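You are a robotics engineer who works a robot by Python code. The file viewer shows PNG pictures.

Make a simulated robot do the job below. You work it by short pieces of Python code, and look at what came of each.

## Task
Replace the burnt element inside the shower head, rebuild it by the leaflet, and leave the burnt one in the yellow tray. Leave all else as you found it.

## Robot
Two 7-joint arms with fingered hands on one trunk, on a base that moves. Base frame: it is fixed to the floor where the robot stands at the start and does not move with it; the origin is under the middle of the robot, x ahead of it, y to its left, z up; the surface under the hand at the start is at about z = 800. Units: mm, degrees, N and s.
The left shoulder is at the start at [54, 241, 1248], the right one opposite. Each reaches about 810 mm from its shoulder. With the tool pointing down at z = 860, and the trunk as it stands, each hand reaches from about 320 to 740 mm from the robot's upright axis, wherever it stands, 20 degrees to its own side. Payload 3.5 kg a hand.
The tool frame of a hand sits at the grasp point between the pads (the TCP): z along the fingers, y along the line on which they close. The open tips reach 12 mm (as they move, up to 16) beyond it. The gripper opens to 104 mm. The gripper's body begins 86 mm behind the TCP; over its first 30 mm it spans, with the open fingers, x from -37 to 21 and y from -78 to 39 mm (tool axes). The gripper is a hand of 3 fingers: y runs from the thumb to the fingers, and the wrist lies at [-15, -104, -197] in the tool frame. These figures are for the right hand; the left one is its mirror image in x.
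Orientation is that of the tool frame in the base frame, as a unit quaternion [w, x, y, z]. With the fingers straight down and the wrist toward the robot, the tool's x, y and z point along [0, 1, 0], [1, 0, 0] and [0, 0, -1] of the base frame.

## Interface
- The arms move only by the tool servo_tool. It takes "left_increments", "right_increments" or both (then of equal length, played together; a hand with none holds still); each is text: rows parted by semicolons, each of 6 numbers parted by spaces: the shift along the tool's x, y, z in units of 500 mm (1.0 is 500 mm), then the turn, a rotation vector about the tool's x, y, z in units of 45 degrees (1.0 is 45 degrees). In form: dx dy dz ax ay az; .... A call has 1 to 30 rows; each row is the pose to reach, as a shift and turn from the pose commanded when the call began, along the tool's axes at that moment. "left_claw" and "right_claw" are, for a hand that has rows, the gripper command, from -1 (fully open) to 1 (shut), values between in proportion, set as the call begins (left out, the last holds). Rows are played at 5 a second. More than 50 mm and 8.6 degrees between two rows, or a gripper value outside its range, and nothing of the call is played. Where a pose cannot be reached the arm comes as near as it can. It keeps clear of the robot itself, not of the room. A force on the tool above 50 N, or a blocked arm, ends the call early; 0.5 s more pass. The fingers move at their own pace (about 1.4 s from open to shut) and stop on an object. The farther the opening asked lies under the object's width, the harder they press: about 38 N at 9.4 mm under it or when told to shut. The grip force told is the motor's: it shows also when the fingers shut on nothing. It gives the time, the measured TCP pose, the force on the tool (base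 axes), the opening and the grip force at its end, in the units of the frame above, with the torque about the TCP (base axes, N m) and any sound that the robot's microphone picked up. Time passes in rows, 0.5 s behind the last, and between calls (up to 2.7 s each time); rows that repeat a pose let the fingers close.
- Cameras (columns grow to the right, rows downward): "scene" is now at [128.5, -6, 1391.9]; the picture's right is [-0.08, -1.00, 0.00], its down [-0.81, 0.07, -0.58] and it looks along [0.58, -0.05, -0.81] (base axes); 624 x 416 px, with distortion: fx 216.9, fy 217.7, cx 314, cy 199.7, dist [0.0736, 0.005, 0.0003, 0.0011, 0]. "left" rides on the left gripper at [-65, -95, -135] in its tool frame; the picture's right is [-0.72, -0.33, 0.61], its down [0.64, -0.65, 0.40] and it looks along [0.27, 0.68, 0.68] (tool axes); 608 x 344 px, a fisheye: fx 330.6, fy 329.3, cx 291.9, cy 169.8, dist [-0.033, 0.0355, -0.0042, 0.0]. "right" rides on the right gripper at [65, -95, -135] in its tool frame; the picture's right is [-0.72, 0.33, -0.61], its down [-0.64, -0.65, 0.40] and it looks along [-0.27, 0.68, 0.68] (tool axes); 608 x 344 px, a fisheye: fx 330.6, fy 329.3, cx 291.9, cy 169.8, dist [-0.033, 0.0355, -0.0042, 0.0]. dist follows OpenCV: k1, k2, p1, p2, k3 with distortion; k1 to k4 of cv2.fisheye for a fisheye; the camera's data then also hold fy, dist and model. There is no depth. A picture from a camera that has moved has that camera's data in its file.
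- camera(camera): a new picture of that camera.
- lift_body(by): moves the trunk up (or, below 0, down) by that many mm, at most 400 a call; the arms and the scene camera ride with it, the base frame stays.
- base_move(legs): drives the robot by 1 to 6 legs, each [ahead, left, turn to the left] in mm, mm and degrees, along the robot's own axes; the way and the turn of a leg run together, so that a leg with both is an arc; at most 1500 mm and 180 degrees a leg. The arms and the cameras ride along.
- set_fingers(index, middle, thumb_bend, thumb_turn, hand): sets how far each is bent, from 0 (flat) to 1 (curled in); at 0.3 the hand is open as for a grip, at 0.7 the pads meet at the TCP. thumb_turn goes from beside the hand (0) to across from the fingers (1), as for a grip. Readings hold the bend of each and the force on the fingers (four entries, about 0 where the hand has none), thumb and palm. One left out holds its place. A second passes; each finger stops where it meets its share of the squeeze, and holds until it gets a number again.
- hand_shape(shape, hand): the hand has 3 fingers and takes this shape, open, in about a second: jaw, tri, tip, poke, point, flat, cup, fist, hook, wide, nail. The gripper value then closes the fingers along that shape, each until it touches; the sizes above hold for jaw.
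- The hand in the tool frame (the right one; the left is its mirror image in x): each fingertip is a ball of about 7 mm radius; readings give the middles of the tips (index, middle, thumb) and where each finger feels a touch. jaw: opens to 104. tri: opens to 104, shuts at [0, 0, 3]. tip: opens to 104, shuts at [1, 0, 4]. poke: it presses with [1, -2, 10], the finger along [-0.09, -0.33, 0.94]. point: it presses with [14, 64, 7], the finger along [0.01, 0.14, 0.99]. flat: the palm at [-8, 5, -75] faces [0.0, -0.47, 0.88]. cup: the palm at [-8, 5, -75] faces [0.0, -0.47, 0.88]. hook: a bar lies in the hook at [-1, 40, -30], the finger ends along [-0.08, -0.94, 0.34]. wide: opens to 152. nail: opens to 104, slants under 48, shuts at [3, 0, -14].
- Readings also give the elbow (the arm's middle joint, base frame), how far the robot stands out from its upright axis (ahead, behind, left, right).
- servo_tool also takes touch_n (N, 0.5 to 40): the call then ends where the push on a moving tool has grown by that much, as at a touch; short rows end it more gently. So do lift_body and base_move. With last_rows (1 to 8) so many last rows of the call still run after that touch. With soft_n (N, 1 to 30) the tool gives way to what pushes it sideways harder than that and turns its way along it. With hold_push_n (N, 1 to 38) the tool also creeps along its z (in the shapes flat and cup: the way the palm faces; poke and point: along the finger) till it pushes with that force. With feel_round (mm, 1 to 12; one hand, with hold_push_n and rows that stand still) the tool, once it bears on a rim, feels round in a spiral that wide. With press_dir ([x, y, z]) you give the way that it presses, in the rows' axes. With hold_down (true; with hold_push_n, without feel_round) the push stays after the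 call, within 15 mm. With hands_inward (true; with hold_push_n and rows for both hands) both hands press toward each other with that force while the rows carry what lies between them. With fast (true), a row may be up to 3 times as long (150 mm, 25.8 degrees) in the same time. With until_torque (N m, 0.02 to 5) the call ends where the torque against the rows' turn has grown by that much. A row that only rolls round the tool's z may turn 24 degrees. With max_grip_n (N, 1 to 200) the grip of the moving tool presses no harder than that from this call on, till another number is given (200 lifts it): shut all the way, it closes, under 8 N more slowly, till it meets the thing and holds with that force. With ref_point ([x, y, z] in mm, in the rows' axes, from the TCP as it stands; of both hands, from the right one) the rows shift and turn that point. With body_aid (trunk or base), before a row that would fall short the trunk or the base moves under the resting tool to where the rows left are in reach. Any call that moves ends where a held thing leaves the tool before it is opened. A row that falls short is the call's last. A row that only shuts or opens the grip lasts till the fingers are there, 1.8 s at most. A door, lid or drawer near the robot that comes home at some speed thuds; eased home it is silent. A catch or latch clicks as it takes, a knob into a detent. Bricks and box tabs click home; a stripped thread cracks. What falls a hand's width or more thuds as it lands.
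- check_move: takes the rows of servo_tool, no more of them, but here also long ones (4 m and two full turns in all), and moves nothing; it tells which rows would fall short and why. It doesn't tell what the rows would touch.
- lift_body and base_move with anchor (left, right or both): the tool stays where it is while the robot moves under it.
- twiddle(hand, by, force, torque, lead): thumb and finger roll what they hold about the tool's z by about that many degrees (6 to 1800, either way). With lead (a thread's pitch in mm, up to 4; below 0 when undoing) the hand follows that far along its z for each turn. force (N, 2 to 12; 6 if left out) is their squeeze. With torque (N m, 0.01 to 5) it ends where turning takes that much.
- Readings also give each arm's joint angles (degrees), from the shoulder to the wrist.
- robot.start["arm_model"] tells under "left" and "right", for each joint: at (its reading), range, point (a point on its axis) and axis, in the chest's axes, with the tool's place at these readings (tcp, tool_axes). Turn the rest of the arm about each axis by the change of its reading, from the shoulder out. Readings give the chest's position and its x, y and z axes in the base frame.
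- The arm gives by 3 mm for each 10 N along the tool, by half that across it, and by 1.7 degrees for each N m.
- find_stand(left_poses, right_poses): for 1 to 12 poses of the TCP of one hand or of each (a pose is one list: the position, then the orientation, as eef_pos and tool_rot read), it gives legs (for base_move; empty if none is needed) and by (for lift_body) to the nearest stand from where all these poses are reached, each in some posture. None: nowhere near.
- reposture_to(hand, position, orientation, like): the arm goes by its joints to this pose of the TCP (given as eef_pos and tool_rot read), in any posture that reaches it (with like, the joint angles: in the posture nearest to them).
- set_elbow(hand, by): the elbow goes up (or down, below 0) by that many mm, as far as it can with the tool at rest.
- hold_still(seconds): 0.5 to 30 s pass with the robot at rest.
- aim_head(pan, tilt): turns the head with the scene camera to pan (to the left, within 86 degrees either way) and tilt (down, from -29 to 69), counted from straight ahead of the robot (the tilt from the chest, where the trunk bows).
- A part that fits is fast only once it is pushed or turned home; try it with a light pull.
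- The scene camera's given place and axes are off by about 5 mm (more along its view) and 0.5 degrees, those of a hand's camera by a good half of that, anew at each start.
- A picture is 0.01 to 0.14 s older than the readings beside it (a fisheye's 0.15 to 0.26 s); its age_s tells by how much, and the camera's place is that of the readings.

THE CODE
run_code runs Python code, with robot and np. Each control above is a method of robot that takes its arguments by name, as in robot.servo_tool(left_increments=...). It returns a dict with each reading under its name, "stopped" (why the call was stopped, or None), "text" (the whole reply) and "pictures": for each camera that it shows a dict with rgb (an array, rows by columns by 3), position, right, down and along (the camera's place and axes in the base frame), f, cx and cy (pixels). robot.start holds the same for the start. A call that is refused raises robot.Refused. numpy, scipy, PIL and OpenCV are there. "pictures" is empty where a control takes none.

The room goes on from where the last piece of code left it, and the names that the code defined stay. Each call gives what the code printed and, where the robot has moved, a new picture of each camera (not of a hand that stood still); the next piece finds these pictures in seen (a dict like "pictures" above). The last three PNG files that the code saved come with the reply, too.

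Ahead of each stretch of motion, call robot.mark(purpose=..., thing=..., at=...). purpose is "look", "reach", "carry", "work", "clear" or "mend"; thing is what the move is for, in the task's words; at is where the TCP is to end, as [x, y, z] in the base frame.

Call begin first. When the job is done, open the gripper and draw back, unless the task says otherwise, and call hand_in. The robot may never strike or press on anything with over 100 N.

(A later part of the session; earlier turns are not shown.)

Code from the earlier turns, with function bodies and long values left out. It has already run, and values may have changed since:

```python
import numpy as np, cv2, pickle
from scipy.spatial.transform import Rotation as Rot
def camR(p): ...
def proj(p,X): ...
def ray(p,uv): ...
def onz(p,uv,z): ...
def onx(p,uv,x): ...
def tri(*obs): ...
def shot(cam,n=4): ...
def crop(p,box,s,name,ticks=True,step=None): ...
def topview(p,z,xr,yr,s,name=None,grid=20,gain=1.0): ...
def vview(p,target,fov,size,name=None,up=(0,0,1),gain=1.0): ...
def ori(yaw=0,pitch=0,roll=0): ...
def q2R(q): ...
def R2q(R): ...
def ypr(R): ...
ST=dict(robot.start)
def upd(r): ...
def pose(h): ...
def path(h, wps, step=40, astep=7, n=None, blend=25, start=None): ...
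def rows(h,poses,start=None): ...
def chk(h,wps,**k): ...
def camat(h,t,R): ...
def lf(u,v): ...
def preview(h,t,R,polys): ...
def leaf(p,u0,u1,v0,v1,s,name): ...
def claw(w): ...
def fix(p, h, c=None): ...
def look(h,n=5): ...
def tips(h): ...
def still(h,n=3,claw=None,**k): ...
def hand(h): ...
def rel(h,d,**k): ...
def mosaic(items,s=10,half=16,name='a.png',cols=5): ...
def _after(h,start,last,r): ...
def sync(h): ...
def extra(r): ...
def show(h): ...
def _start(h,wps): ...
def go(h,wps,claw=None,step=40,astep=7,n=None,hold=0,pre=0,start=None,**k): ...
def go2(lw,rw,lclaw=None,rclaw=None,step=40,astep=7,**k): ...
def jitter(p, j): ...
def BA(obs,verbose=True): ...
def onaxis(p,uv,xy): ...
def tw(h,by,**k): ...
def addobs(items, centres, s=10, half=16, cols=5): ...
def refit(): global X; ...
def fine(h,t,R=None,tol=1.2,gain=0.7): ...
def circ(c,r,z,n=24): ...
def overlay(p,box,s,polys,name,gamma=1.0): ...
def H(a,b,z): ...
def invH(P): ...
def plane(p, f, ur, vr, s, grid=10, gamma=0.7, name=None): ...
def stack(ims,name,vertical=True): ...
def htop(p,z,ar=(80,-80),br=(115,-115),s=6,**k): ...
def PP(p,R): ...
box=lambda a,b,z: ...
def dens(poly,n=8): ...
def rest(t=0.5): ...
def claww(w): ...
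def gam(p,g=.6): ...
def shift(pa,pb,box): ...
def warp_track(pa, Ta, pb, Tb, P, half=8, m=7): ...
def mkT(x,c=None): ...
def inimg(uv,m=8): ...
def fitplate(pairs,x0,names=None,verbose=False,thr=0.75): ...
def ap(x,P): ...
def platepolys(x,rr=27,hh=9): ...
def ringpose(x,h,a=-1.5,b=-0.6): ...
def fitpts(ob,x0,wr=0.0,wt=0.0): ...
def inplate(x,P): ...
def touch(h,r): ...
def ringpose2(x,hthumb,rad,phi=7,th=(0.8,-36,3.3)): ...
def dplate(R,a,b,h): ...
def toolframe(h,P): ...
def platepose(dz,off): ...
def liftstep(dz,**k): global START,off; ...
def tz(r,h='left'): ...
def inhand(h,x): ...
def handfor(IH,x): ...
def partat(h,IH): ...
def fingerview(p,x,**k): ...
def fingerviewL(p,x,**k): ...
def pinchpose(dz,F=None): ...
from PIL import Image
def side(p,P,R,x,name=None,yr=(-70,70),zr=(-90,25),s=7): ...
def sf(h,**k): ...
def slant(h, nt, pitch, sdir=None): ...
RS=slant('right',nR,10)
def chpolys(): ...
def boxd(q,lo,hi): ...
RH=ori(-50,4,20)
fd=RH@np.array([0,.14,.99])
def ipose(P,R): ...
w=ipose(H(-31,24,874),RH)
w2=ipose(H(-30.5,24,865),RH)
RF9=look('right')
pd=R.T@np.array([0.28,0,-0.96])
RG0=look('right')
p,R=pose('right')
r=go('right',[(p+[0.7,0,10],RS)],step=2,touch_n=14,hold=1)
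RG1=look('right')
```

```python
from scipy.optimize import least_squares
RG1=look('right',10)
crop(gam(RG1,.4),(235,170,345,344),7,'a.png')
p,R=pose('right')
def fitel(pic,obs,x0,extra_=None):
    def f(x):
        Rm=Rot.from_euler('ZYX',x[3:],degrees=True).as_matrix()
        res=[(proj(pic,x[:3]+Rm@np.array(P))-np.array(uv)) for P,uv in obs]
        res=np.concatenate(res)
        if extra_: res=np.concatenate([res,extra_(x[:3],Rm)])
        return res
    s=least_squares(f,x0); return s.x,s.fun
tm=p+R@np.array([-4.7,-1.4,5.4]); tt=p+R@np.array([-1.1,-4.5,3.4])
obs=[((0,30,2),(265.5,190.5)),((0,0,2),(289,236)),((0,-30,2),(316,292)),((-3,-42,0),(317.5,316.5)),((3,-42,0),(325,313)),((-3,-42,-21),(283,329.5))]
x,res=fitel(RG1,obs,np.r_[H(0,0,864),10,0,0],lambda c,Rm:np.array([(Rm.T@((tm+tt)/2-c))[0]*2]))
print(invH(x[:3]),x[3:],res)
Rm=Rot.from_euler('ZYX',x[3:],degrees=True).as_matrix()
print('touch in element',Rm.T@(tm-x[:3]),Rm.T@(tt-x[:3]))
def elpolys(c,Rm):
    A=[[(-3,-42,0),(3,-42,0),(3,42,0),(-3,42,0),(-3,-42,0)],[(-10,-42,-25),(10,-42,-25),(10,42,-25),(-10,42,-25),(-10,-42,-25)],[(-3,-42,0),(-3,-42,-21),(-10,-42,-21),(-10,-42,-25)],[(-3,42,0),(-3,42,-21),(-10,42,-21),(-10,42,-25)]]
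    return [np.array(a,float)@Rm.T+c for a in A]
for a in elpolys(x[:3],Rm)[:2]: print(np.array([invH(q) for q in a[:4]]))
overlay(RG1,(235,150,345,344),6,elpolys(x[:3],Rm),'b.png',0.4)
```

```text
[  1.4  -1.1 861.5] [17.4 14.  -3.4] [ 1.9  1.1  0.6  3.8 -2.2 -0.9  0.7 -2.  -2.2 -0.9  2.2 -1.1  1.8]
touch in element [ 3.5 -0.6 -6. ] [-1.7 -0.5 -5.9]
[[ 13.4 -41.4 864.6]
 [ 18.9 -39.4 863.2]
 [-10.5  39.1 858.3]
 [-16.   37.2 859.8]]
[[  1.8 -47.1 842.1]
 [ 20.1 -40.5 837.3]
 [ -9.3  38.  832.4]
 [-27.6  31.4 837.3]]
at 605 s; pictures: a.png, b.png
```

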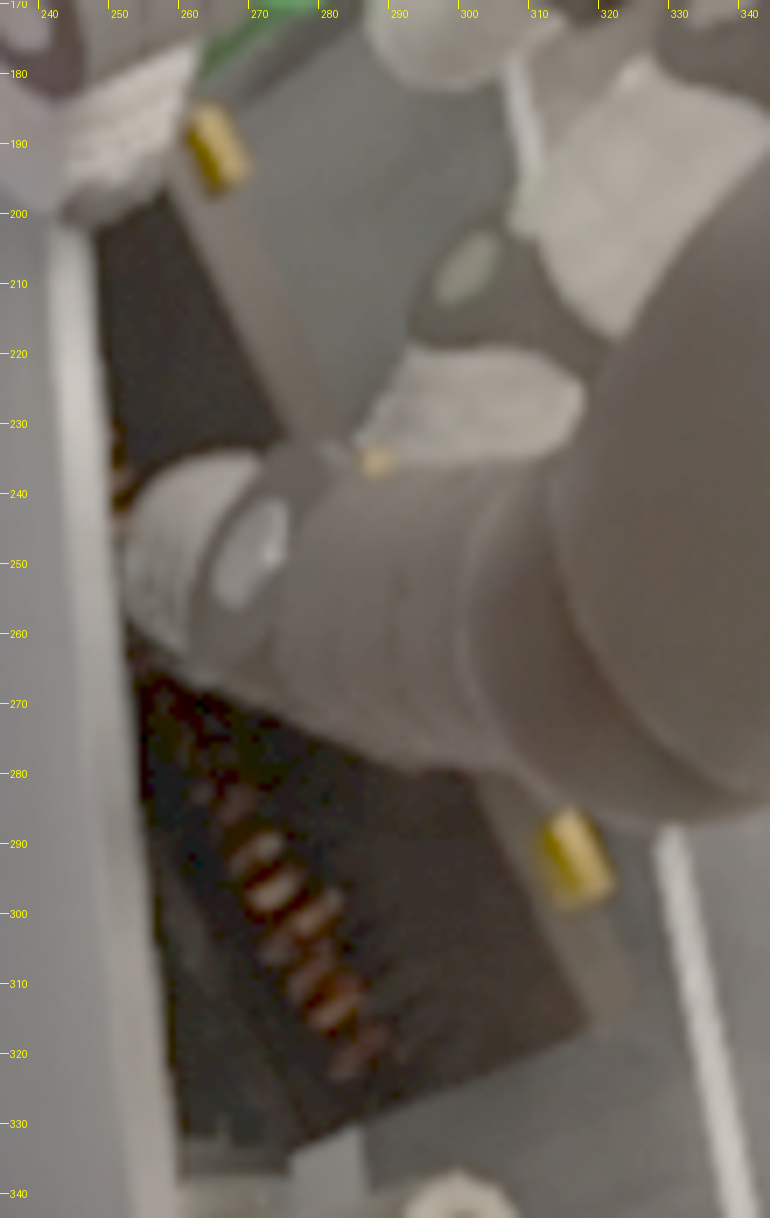

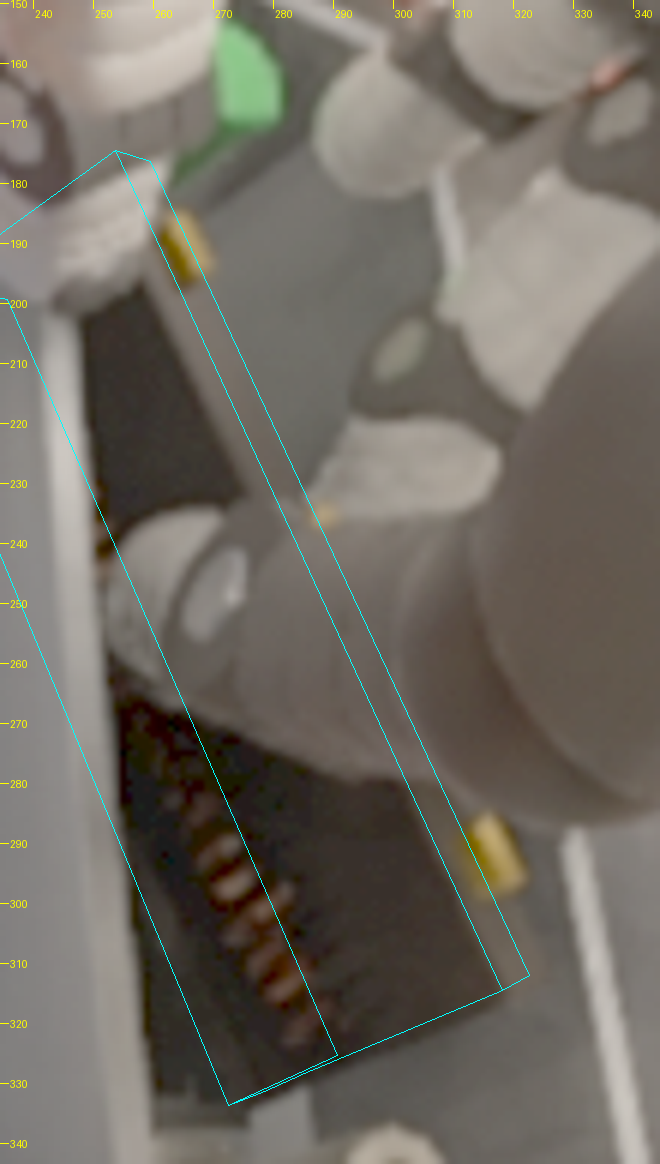

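```python
p,R=pose('right'); c0=(tm+tt)/2; cT=R.T@(c0-p)
def yawed(R,d): return Rot.from_euler('z',d,degrees=True).as_matrix()@R
R1_=yawed(RS,-7); R2_=yawed(RS,-16)
w1=(c0+[1.5,0.5,7]-R1_@cT,R1_); w2=(c0+[2,1,18]-R2_@cT,R2_); w3=(c0+[3,1,42]-R2_@cT,R2_)
robot.mark(purpose='carry',thing='burnt element',at=list(np.round(w3[0],1)))
r=go('right',[w1,w2,w3],step=5,astep=3,touch_n=5,hold=1)
hand('right'); touch('right',r); show('left')
RG2=look('right'); LG0=look('left')
crop(gam(RG2,.5),(150,80,400,344),4,'a.png')
crop(gam(LG0,.5),(150,0,420,280),3.5,'b.png')
```

```text
right p [537.5  11.1 902.8] ypr [46.2 11.6 -0.4] F [-0.3, 0.3, 0.5] T [0.03, 0.0, 0.02] w 47.8 g 2.2 | t 607.9
   tips [[6.2, 49.7, 3.8], [-9.0, -1.6, -4.2], [5.0, -13.3, 5.2]] ff [0.0, 2.5, 0.0, 0.0, 2.6, 0.0]
    ['right_touch: [-, [-4.5, -6.7, 2.2], [-1.3, -10.6, 1.2]]']
left p [474.4  87.4 863.1] ypr [-50.8   6.7  19.8] F [-3.5, -1.2, 17.4] T [-1.13, -0.54, -0.29] w 96.0 g 0.0 | t 607.9
at 608 s; pictures: scene, right, left, a.png, b.png
```

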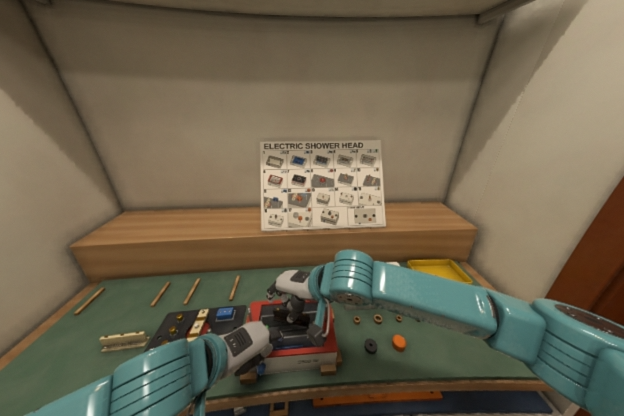

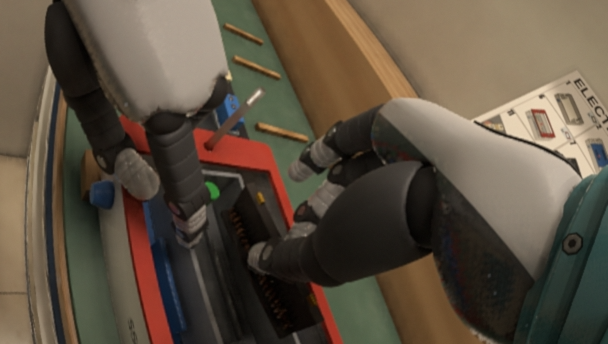

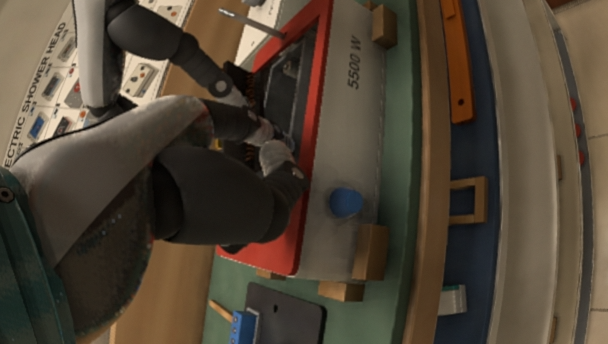

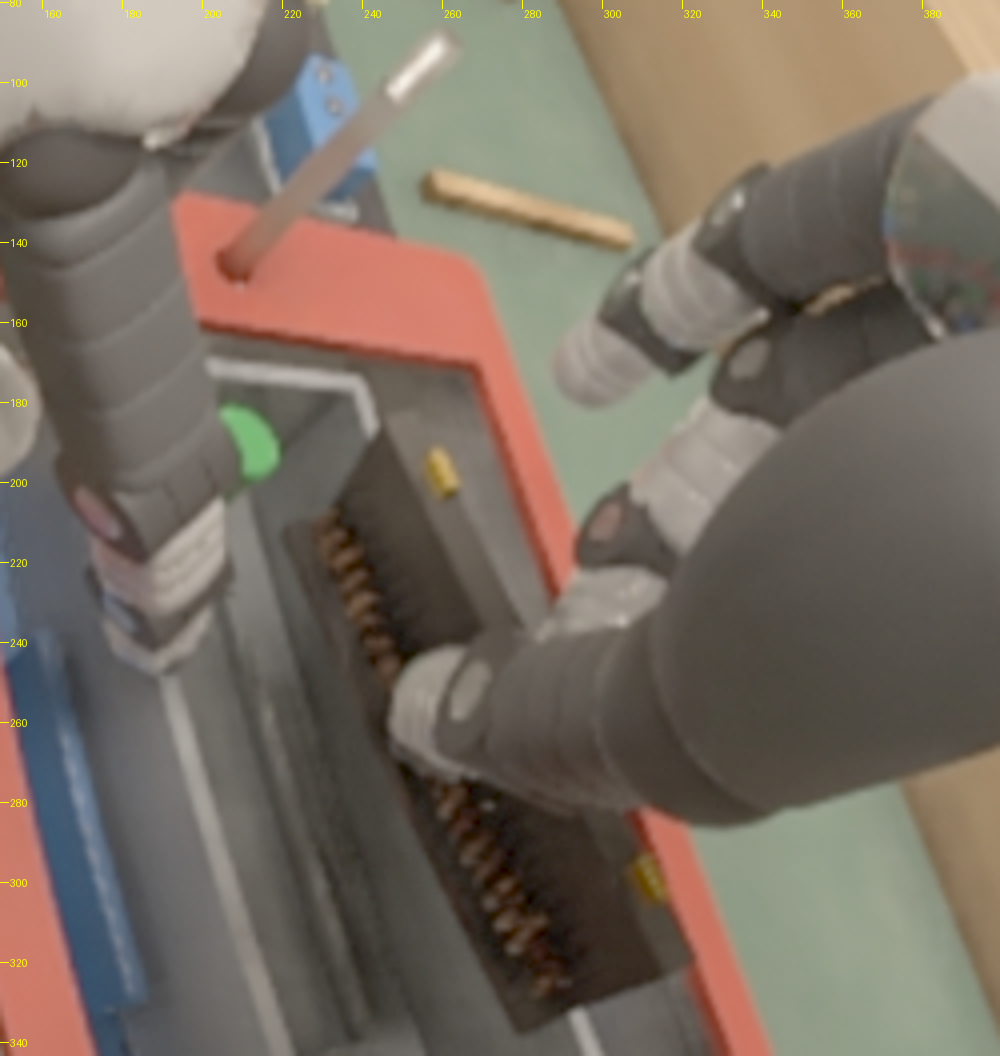

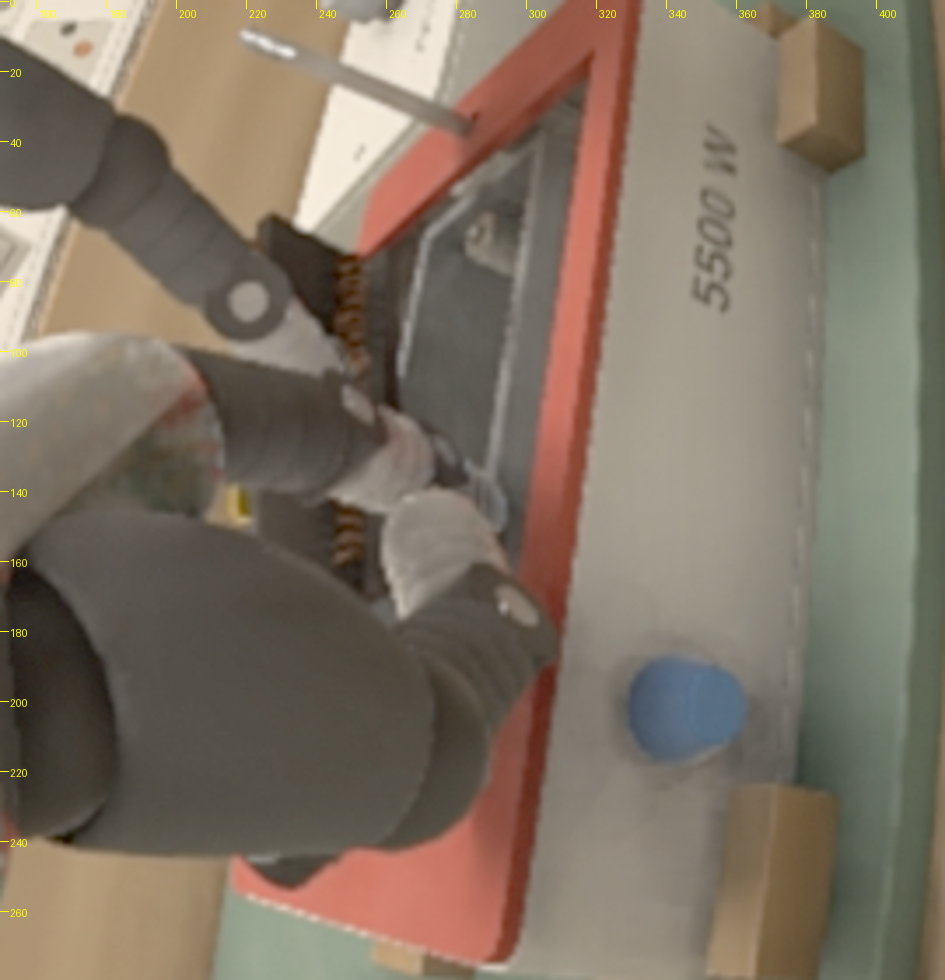

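```python
print(ST['right_bend'])
robot.mark(purpose='carry',thing='burnt element',at=list(np.round(pose('right')[0],1)))
sf('right',thumb_bend=.78,thumb_turn=1.0)
RG3=look('right')
crop(gam(RG3,.5),(150,80,400,344),4,'a.png')
p,R=pose('right')
for yaw,pit in [(0,15),(-15,20),(15,20)]:
    Rt=ori(yaw,pit,0)
    chk('right',[(p+[15,0,65],R),(np.array([600,-200,970.]),ori(20,12,0)),(np.array([685,-452,900.]),Rt),(np.array([685,-452,840.]),Rt)],step=48,astep=8)
```

```text
[0.37, 0.74, 0.72, 0.99]
right p [537.4  11.2 902.9] ypr [46.2 11.6 -0.4] F [0.3, 0.3, 0.3] T [-0.02, 0.0, 0.01] w 42.4 g 16.9 | t 609.0
   tips [[6.2, 49.7, 3.8], [-9.2, -2.7, -5.2], [6.2, -7.3, 2.8]] ff [0.0, 17.3, 0.1, 0.1, 17.2, 0.1]
    bend [0.37, 0.75, 0.73, 1.0]
    ['right_touch: [-, [-4.5, -5.6, -2.2], [1.4, -9.0, -1.4]]']
right every row is in reach
right fingertips at the last pose, as now bent (base frame): [[731.0, -446.0, 851.0], [678.0, -462.0, 846.0], [675.0, -446.0, 837.0]]
right every row is in reach
right fingertips at the last pose, as now bent (base frame): [[730.0, -459.0, 856.0], [675.0, -461.0, 846.0], [677.0, -445.0, 837.0]]
right every row is in reach
right fingertips at the last pose, as now bent (base frame): [[727.0, -434.0, 855.0], [680.0, -463.0, 846.0], [674.0, -448.0, 837.0]]
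at 609 s; pictures: scene, right, left, a.png
```

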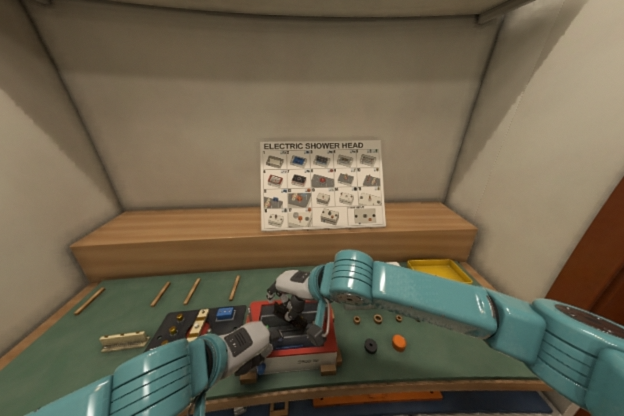

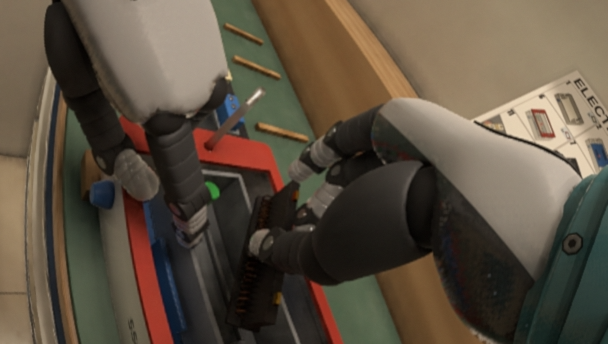

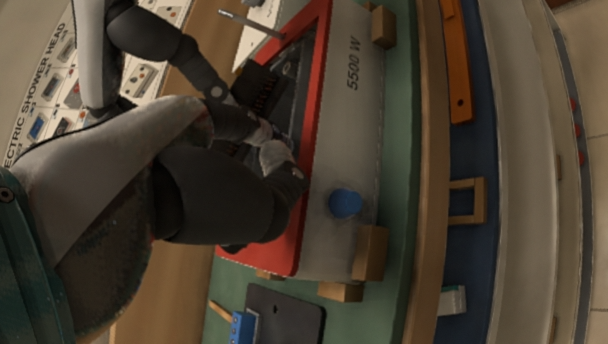

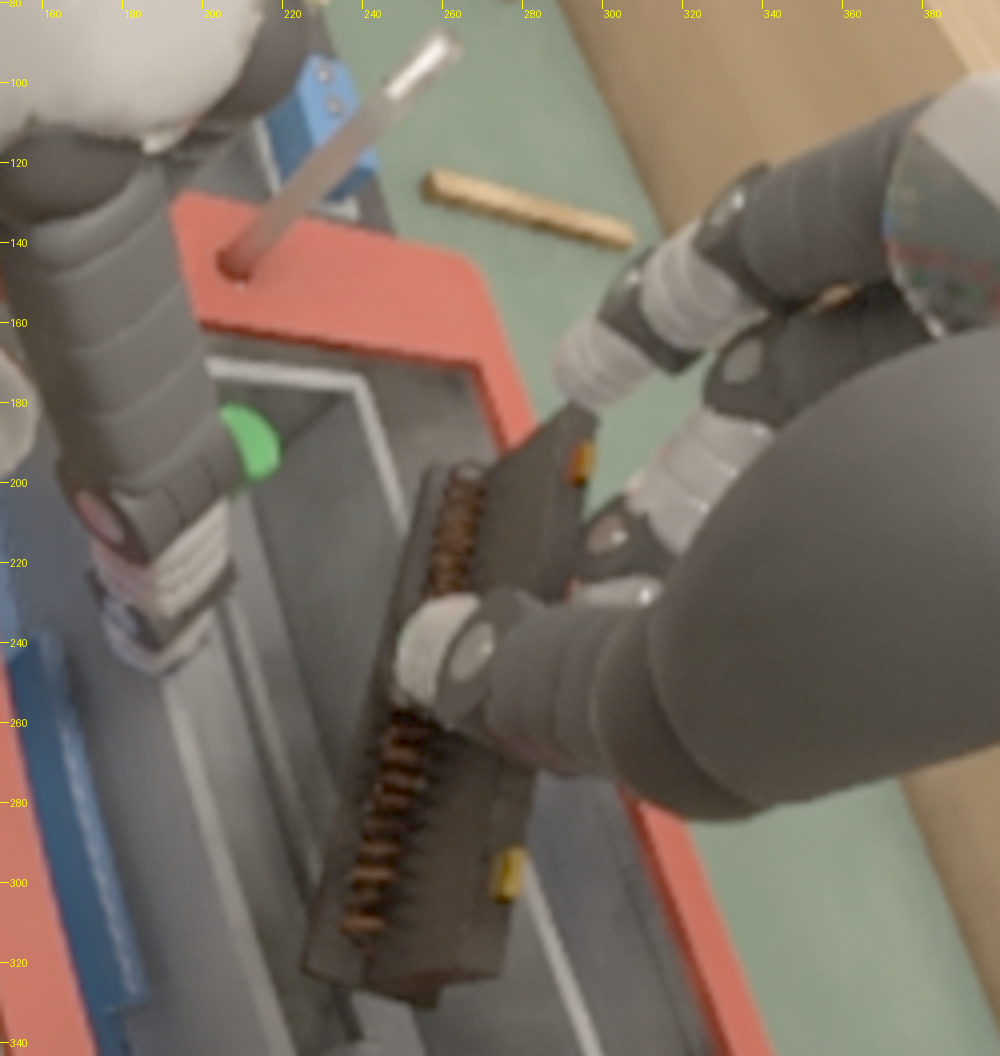

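```python
p,R=pose('right')
tm=p+R@np.array([-4.5,-5.6,-2.2]); tt=p+R@np.array([1.4,-9,-1.4])
obs=[((0,30,2),(295,195)),((0,-30,2),(277,298)),((-3,-42,0),(267,321)),((3,-42,0),(273.5,322.5)),((-10,-42,-25),(225.5,322)),((-10,42,-25),(255.5,196.5)),((10,-42,-25),(250,331)),((-3,42,0),(292,179))]
x,res=fitel(RG3,obs,np.r_[H(0,0,905),-30,0,0],lambda c,Rm:np.array([(Rm.T@((tm+tt)/2-c))[0]*2]))
print(invH(x[:3]),x[3:],res)
Rm=Rot.from_euler('ZYX',x[3:],degrees=True).as_matrix()
print('touch in element',Rm.T@(tm-x[:3]),Rm.T@(tt-x[:3]))
overlay(RG3,(205,160,335,344),5,elpolys(x[:3],Rm),'b.png',0.4)
EB=(R.T@(x[:3]-p),R.T@Rm)
for ey in (-20,-40,-55):
    Re=Rot.from_euler('z',ey,degrees=True).as_matrix(); Rt=Re@EB[1].T; tt_=np.array([686,-452,839.])-Rt@EB[0]
    print(ey,ypr(Rt),tt_)
    chk('right',[(p+[15,0,65],R),(np.array([600,-200,970.]),R),(tt_+[0,0,60],Rt),(tt_,Rt)],step=48,astep=8)
```

```text
[  1.   -3.4 906.9] [-33.6   1.2   5.7] [-0.6  3.2  0.3 -0.5 -1.9 -1.3  1.8  1.2 -3.  -1.8  0.2 -4.6  4.3  1.7 -0.9  2.1  0.1]
touch in element [ 3.2 -0.2 -2.8] [-3.1 -2.5 -4.2]
-20 [60.2  6.1 -2.7] [ 688.  -446.1  834.4]
right right hand would fall short: row 12, 13, 14 (row 12: the arm is stretched; short by 50.0 mm and 3.0 degrees; the last pose is in reach with the trunk moved by -150.0 mm; with body_aid the robot looks for a place from which the rows are in reach)
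right fingertips at the last pose, as now bent (base frame): [[705.0, -400.0, 837.0], [691.0, -454.0, 842.0], [676.0, -450.0, 833.0]]
-40 [40.2  6.1 -2.7] [ 689.9 -447.1  834.4]
right right hand would fall short: row 12, 13, 14 (row 12: the arm is stretched; short by 3.0 mm and 0.0 degrees; the last pose is in reach with the trunk moved by -150.0 mm; with body_aid the robot looks for a place from which the rows are in reach)
right fingertips at the last pose, as now bent (base frame): [[721.0, -411.0, 837.0], [690.0, -457.0, 842.0], [677.0, -448.0, 833.0]]
-55 [25.2  6.1 -2.7] [ 691.  -448.3  834.4]
right every row is in reach
right fingertips at the last pose, as now bent (base frame): [[731.0, -422.0, 837.0], [689.0, -459.0, 842.0], [678.0, -446.0, 833.0]]
at 609 s; pictures: scene, b.png
```

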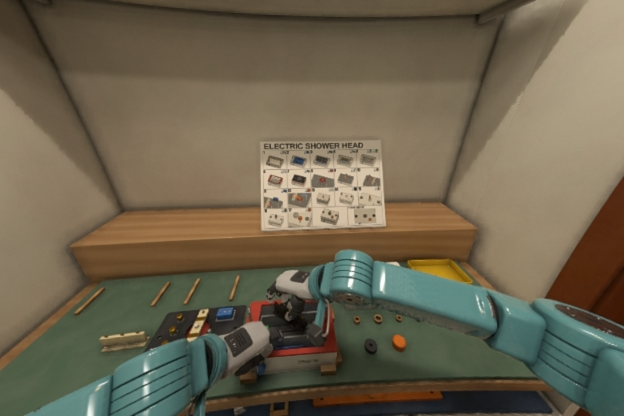

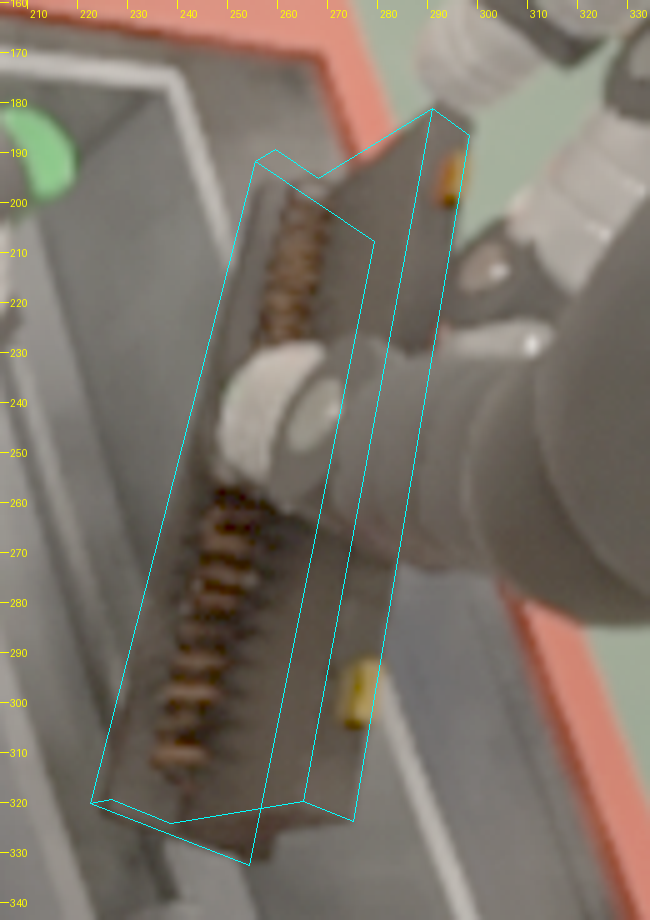

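```python
p,R=pose('right')
Re=Rot.from_euler('z',-48,degrees=True).as_matrix(); Rt=Re@EB[1].T; tray_t=np.array([684,-450,839.])-Rt@EB[0]
rw=[(p+[8,0,40],R),(p+[35,-25,68],R),(np.array([600,-220,965.]),Rt),(np.array([672,-420,915.]),Rt),(tray_t+[0,0,45],Rt)]
pl_,Rl_=pose('left')
RN_=ori(-52,8,0)
lw=[(pl_-fd*22,RH),ipose(H(-48,55,912),RH),ipose([505,170,925],ori(-50,5,10)),(np.array([572,385,880.]),RN_)]
chk('right',rw,step=40); chk('left',lw,step=40)
robot.mark(purpose='carry',thing='burnt element',at=list(np.round(rw[-1][0],1)))
r=go2(lw,rw,step=34)
hand('right'); touch('right',r)
r=rest(0.5)
RG4=look('right'); LG1=look('left'); SG=shot('scene',8)
Image.fromarray(gam(RG4)['rgb']).resize((1216,688),Image.BICUBIC).save('a.png')
uv=proj(SG,H(0,0,855)); crop(gam(SG),(int(uv[0])-60,int(uv[1])-45,int(uv[0])+60,int(uv[1])+45),9,'b.png')
```

```text
right every row is in reach
right fingertips at the last pose, as now bent (base frame): [[725.0, -414.0, 882.0], [688.0, -456.0, 887.0], [676.0, -445.0, 878.0]]
left every row is in reach
left fingertips at the last pose, as now bent (base frame): [[598.0, 333.0, 885.0], [570.0, 406.0, 935.0], [574.0, 357.0, 909.0]]
left p [576.6 384.  864.8] ypr [-52.1   7.8   0.1] F [-0.2, 0.6, 0.4] T [0.03, 0.0, -0.02] w 96.0 g 0.1 | t 613.9
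right p [ 688.2 -444.4  881.3] ypr [32.1  5.8 -2.8] F [0.1, -0.3, 0.0] T [-0.02, 0.0, 0.02] w 41.0 g 16.6 | t 613.9
   tips [[6.2, 49.7, 3.8], [-9.8, -3.4, -6.4], [6.0, -6.4, 2.7]] ff [0.1, 16.8, 0.1, 0.0, 16.7, 0.1]
    ['right_touch: [-, [-4.8, -5.2, -3.5], [0.7, -7.7, -0.9]]']
at 614 s; pictures: scene, right, left, a.png, b.png
```

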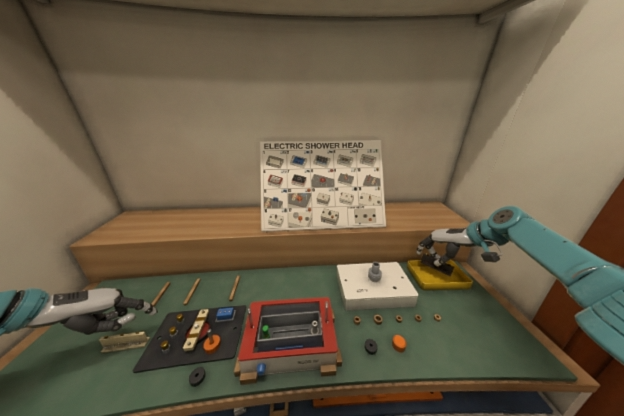

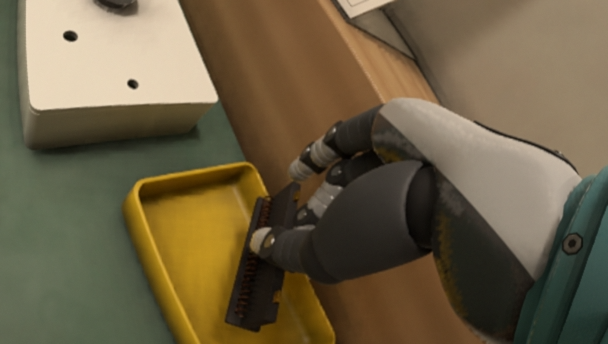

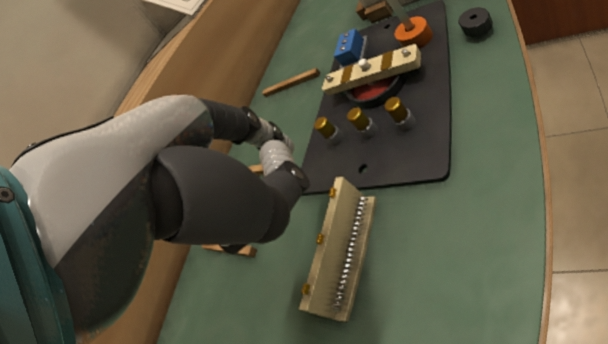

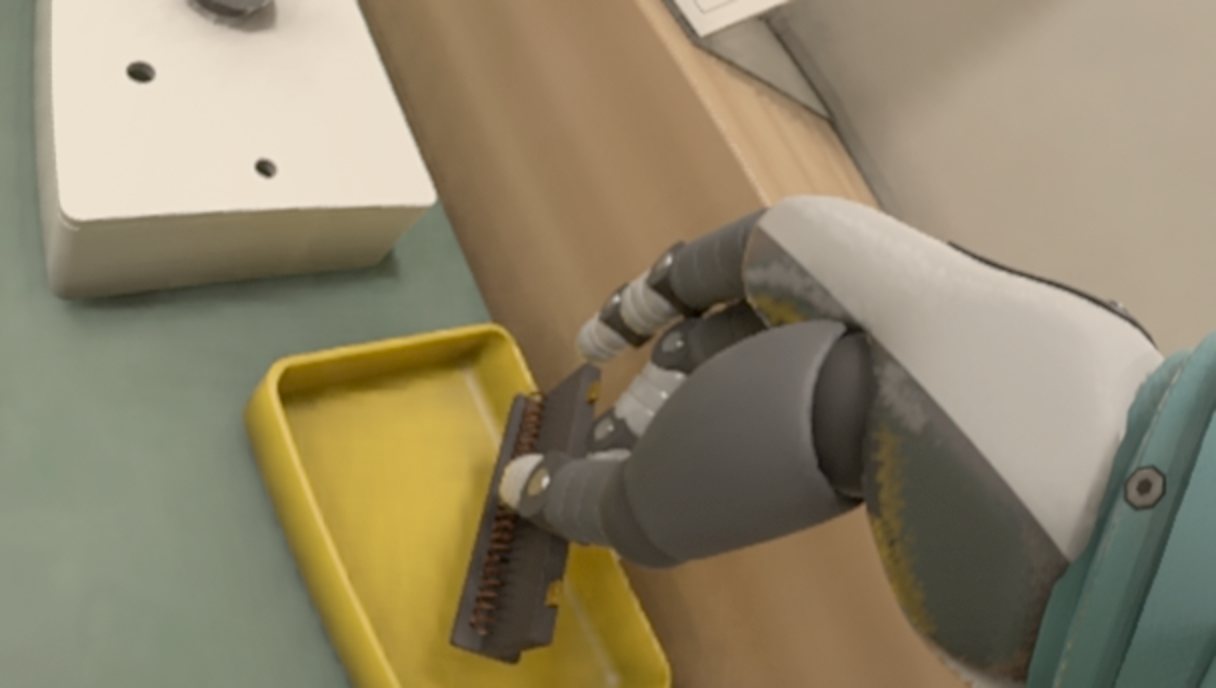

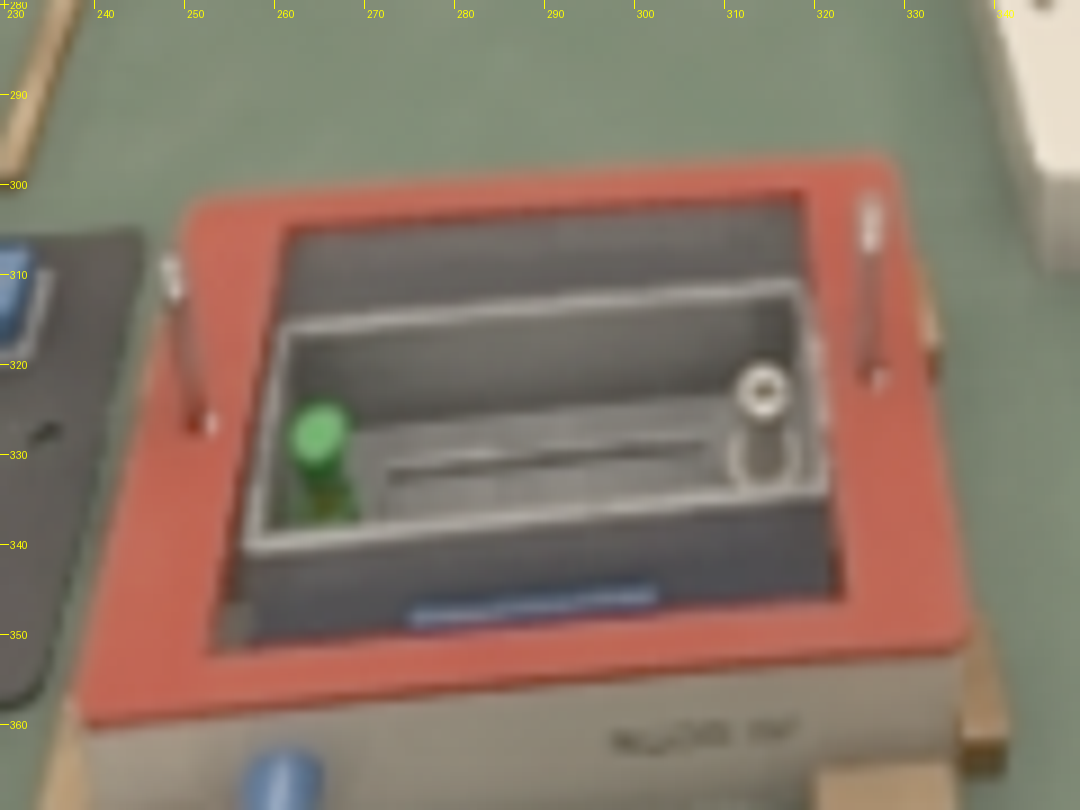

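```python
topview(RG4,838,(610,770),(-550,-350),5,name='a.png')
p,R=pose('right'); c=p+R@EB[0]; Rm=R@EB[1]
print(c,elpolys(c,Rm)[1][:4],tips('right'))
overlay(RG4,(100,140,360,344),4,elpolys(c,Rm)+elpolys(c-[0,0,c[2]-839],Rm)[1:2],'b.png',0.7)
```

```text
[ 683.6 -448.7  885.9] [[ 645.6 -469.4  861.2]
 [ 658.9 -484.3  861.2]
 [ 721.5 -428.3  860.7]
 [ 708.2 -413.4  860.6]] [[ 727.3 -413.   882.2]
 [ 689.8 -454.7  887.8]
 [ 679.9 -442.8  877.7]]
at 614 s; pictures: a.png, b.png
```

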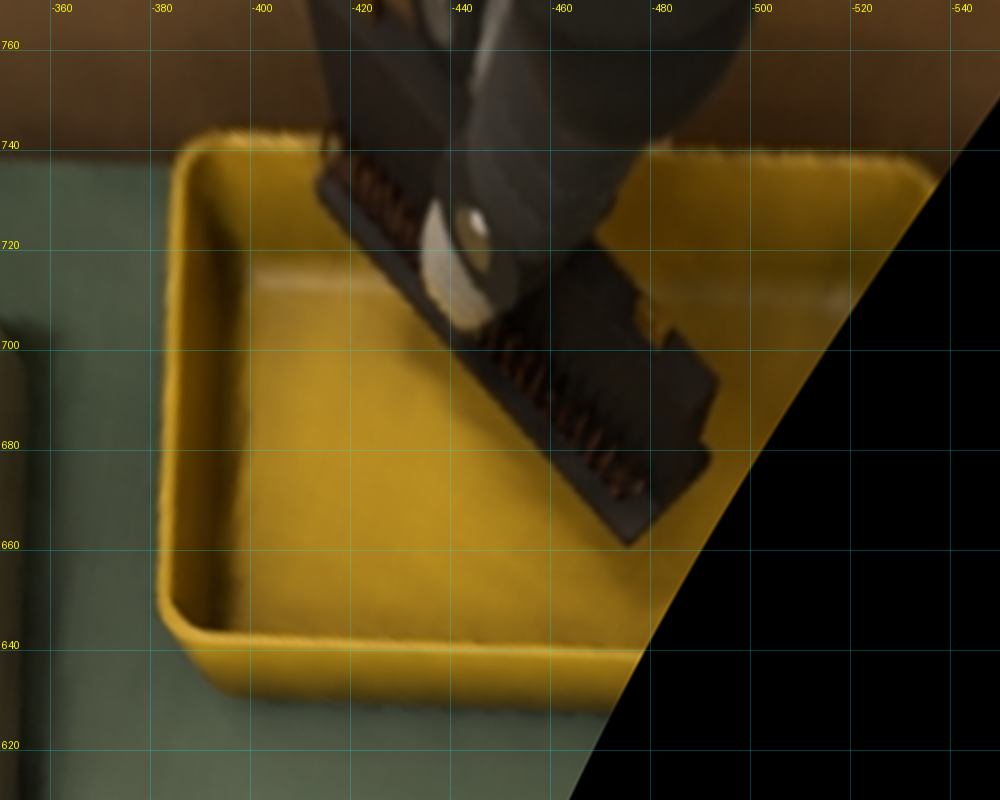

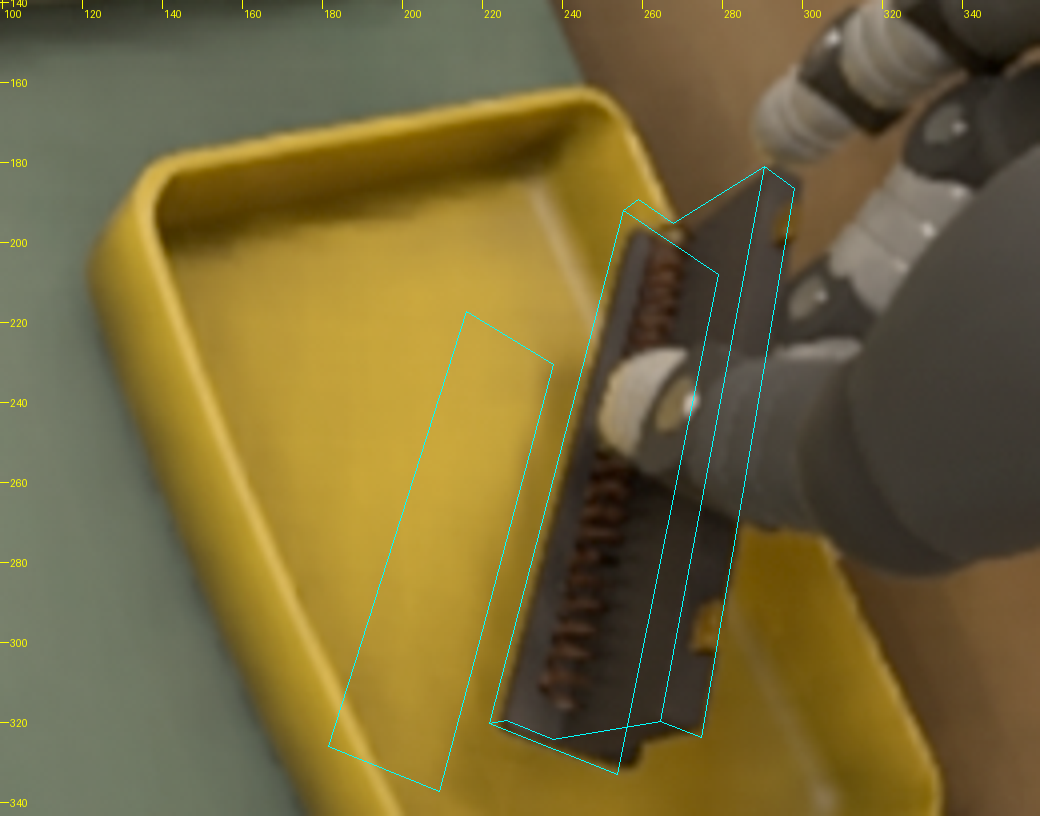

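```python
p,R=pose('right'); Rt2=yawed(Rt,2)
t1=np.array([686,-451,852.])-Rt2@EB[0]; t2=np.array([686,-451,834.])-Rt2@EB[0]
robot.mark(purpose='carry',thing='burnt element',at=list(np.round(t2+[0,0,4],1)))
r=go('right',[(t1,Rt2)],step=14)
r=go('right',[(t2,Rt2)],step=4,touch_n=2.0)
hand('right'); touch('right',r); print(tips('right'))
rest(0.5); show('right'); RG5=look('right')
crop(gam(RG5,.7),(130,110,390,344),4,'a.png')
```

```text
right p [ 688.6 -445.5  868.7] ypr [32.9  6.  -2.7] F [-0.2, 0.3, -0.6] T [-0.01, 0.0, 0.0] w 41.0 g 16.7 | t 615.2
   >> right hand out of reach, approached as far as the arm can: row 2 (row 2: the arm is stretched; short by 6.0 mm and 0.0 degrees)
right p [ 687.  -444.8  862.4] ypr [32.8  6.  -2.7] F [0.2, 0.2, 0.2] T [0.0, -0.03, 0.02] w 41.0 g 16.8 | t 616.3
   >> right hand out of reach, approached as far as the arm can: row 3 (row 3: the arm is stretched; short by 3.0 mm and 0.0 degrees)
   tips [[6.2, 49.7, 3.8], [-9.8, -3.4, -6.4], [6.0, -6.4, 2.7]] ff [0.0, 16.8, 0.0, 0.1, 16.8, 0.0]
    ['right_touch: [-, [-5.6, -5.0, -2.8], [0.5, -7.9, -1.7]]']
[[ 725.6 -412.7  863.6]
 [ 688.7 -455.   868.9]
 [ 678.7 -443.1  858.8]]
right p [ 686.8 -445.2  862.5] ypr [32.8  5.8 -2.8] F [0.4, 0.1, -0.3] T [0.0, 0.01, -0.01] w 41.0 g 16.5 | t 616.8
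at 617 s; pictures: scene, right, a.png
```

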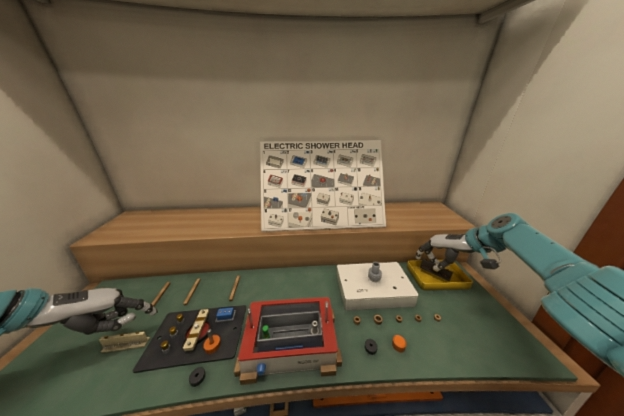

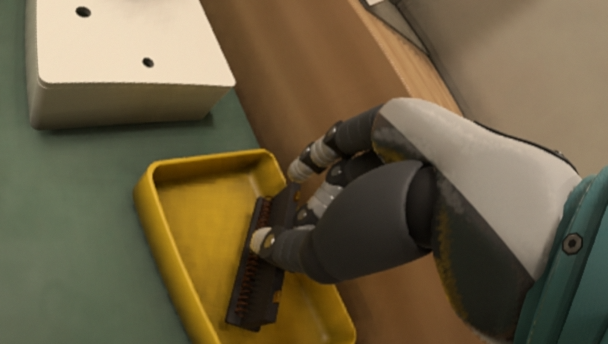

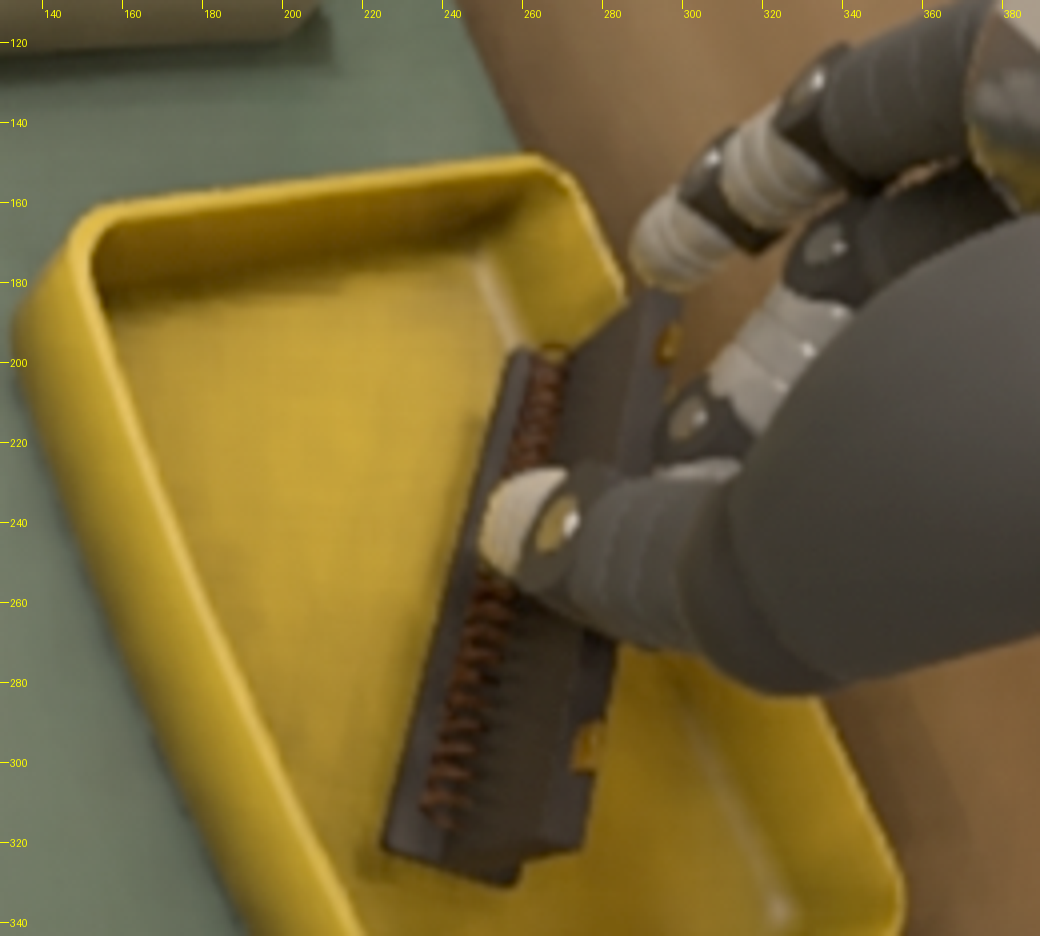

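```python
p,R=pose('right'); c=p+R@EB[0]; Rm=R@EB[1]
Rq=Rot.from_rotvec(Rm[:,0]*np.radians(7)).as_matrix()@yawed(R,-3); print(ypr(Rq))
t1=np.array([686,-449,852.])-Rq@EB[0]; t2=np.array([686,-449,834.])-Rq@EB[0]
chk('right',[(t1,Rq),(t2,Rq)],step=5)
print(elpolys(np.array([686,-449,839.]),Rq@EB[1])[1][:4], t2+Rq@np.array([6.2,49.7,3.8]))
```

```text
[29.6 12.7 -1.2]
right every row is in reach
right fingertips at the last pose, as now bent (base frame): [[732.0, -414.0, 837.0], [693.0, -455.0, 835.0], [684.0, -441.0, 825.0]]
[[ 649.6 -465.9  809.3]
 [ 662.4 -481.3  809.2]
 [ 726.7 -428.2  819. ]
 [ 714.  -412.8  819.1]] [ 731.  -414.9  837.2]
at 617 s; pictures: scene
```

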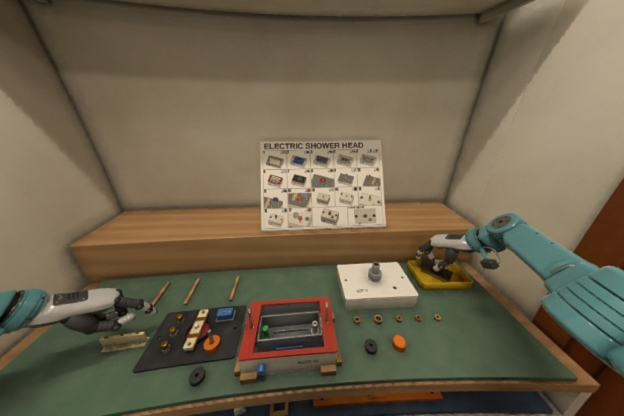

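```python
robot.mark(purpose='carry',thing='burnt element',at=list(np.round(t2+[0,0,5],1)))
r=go('right',[(t1,Rq),(t2,Rq)],step=5,touch_n=2.5)
hand('right'); touch('right',r); print(tips('right'))
rest(0.5); show('right'); RG5=look('right')
crop(gam(RG5,.7),(130,110,390,344),4,'a.png')
```

```text
right p [ 692.4 -443.9  846.4] ypr [29.7 12.8 -1.2] F [-0.2, 0.8, -0.1] T [-0.02, -0.03, 0.01] w 38.5 g 15.7 | t 618.6
   >> stopped in row 6 (right hand): the force on the tool changed by as much as was asked; the commanded pose now lies on the row's line, as far along as the tool got
   tips [[6.2, 49.7, 3.8], [-9.6, -3.8, -6.2], [5.2, -3.8, 2.1]] ff [0.0, 16.0, 0.0, 0.0, 16.0, 0.0]
    ['right_touch: [-, [-4.9, -2.0, -0.1], [0.2, -5.6, -1.0]]']
[[ 732.2 -414.1  853.6]
 [ 692.6 -454.7  851.8]
 [ 687.1 -441.   843.4]]
right p [ 692.5 -444.   846.2] ypr [29.7 12.8 -1.2] F [0.2, 0.1, 1.5] T [-0.04, 0.04, -0.04] w 38.5 g 16.1 | t 619.1
at 619 s; pictures: scene, right, a.png
```

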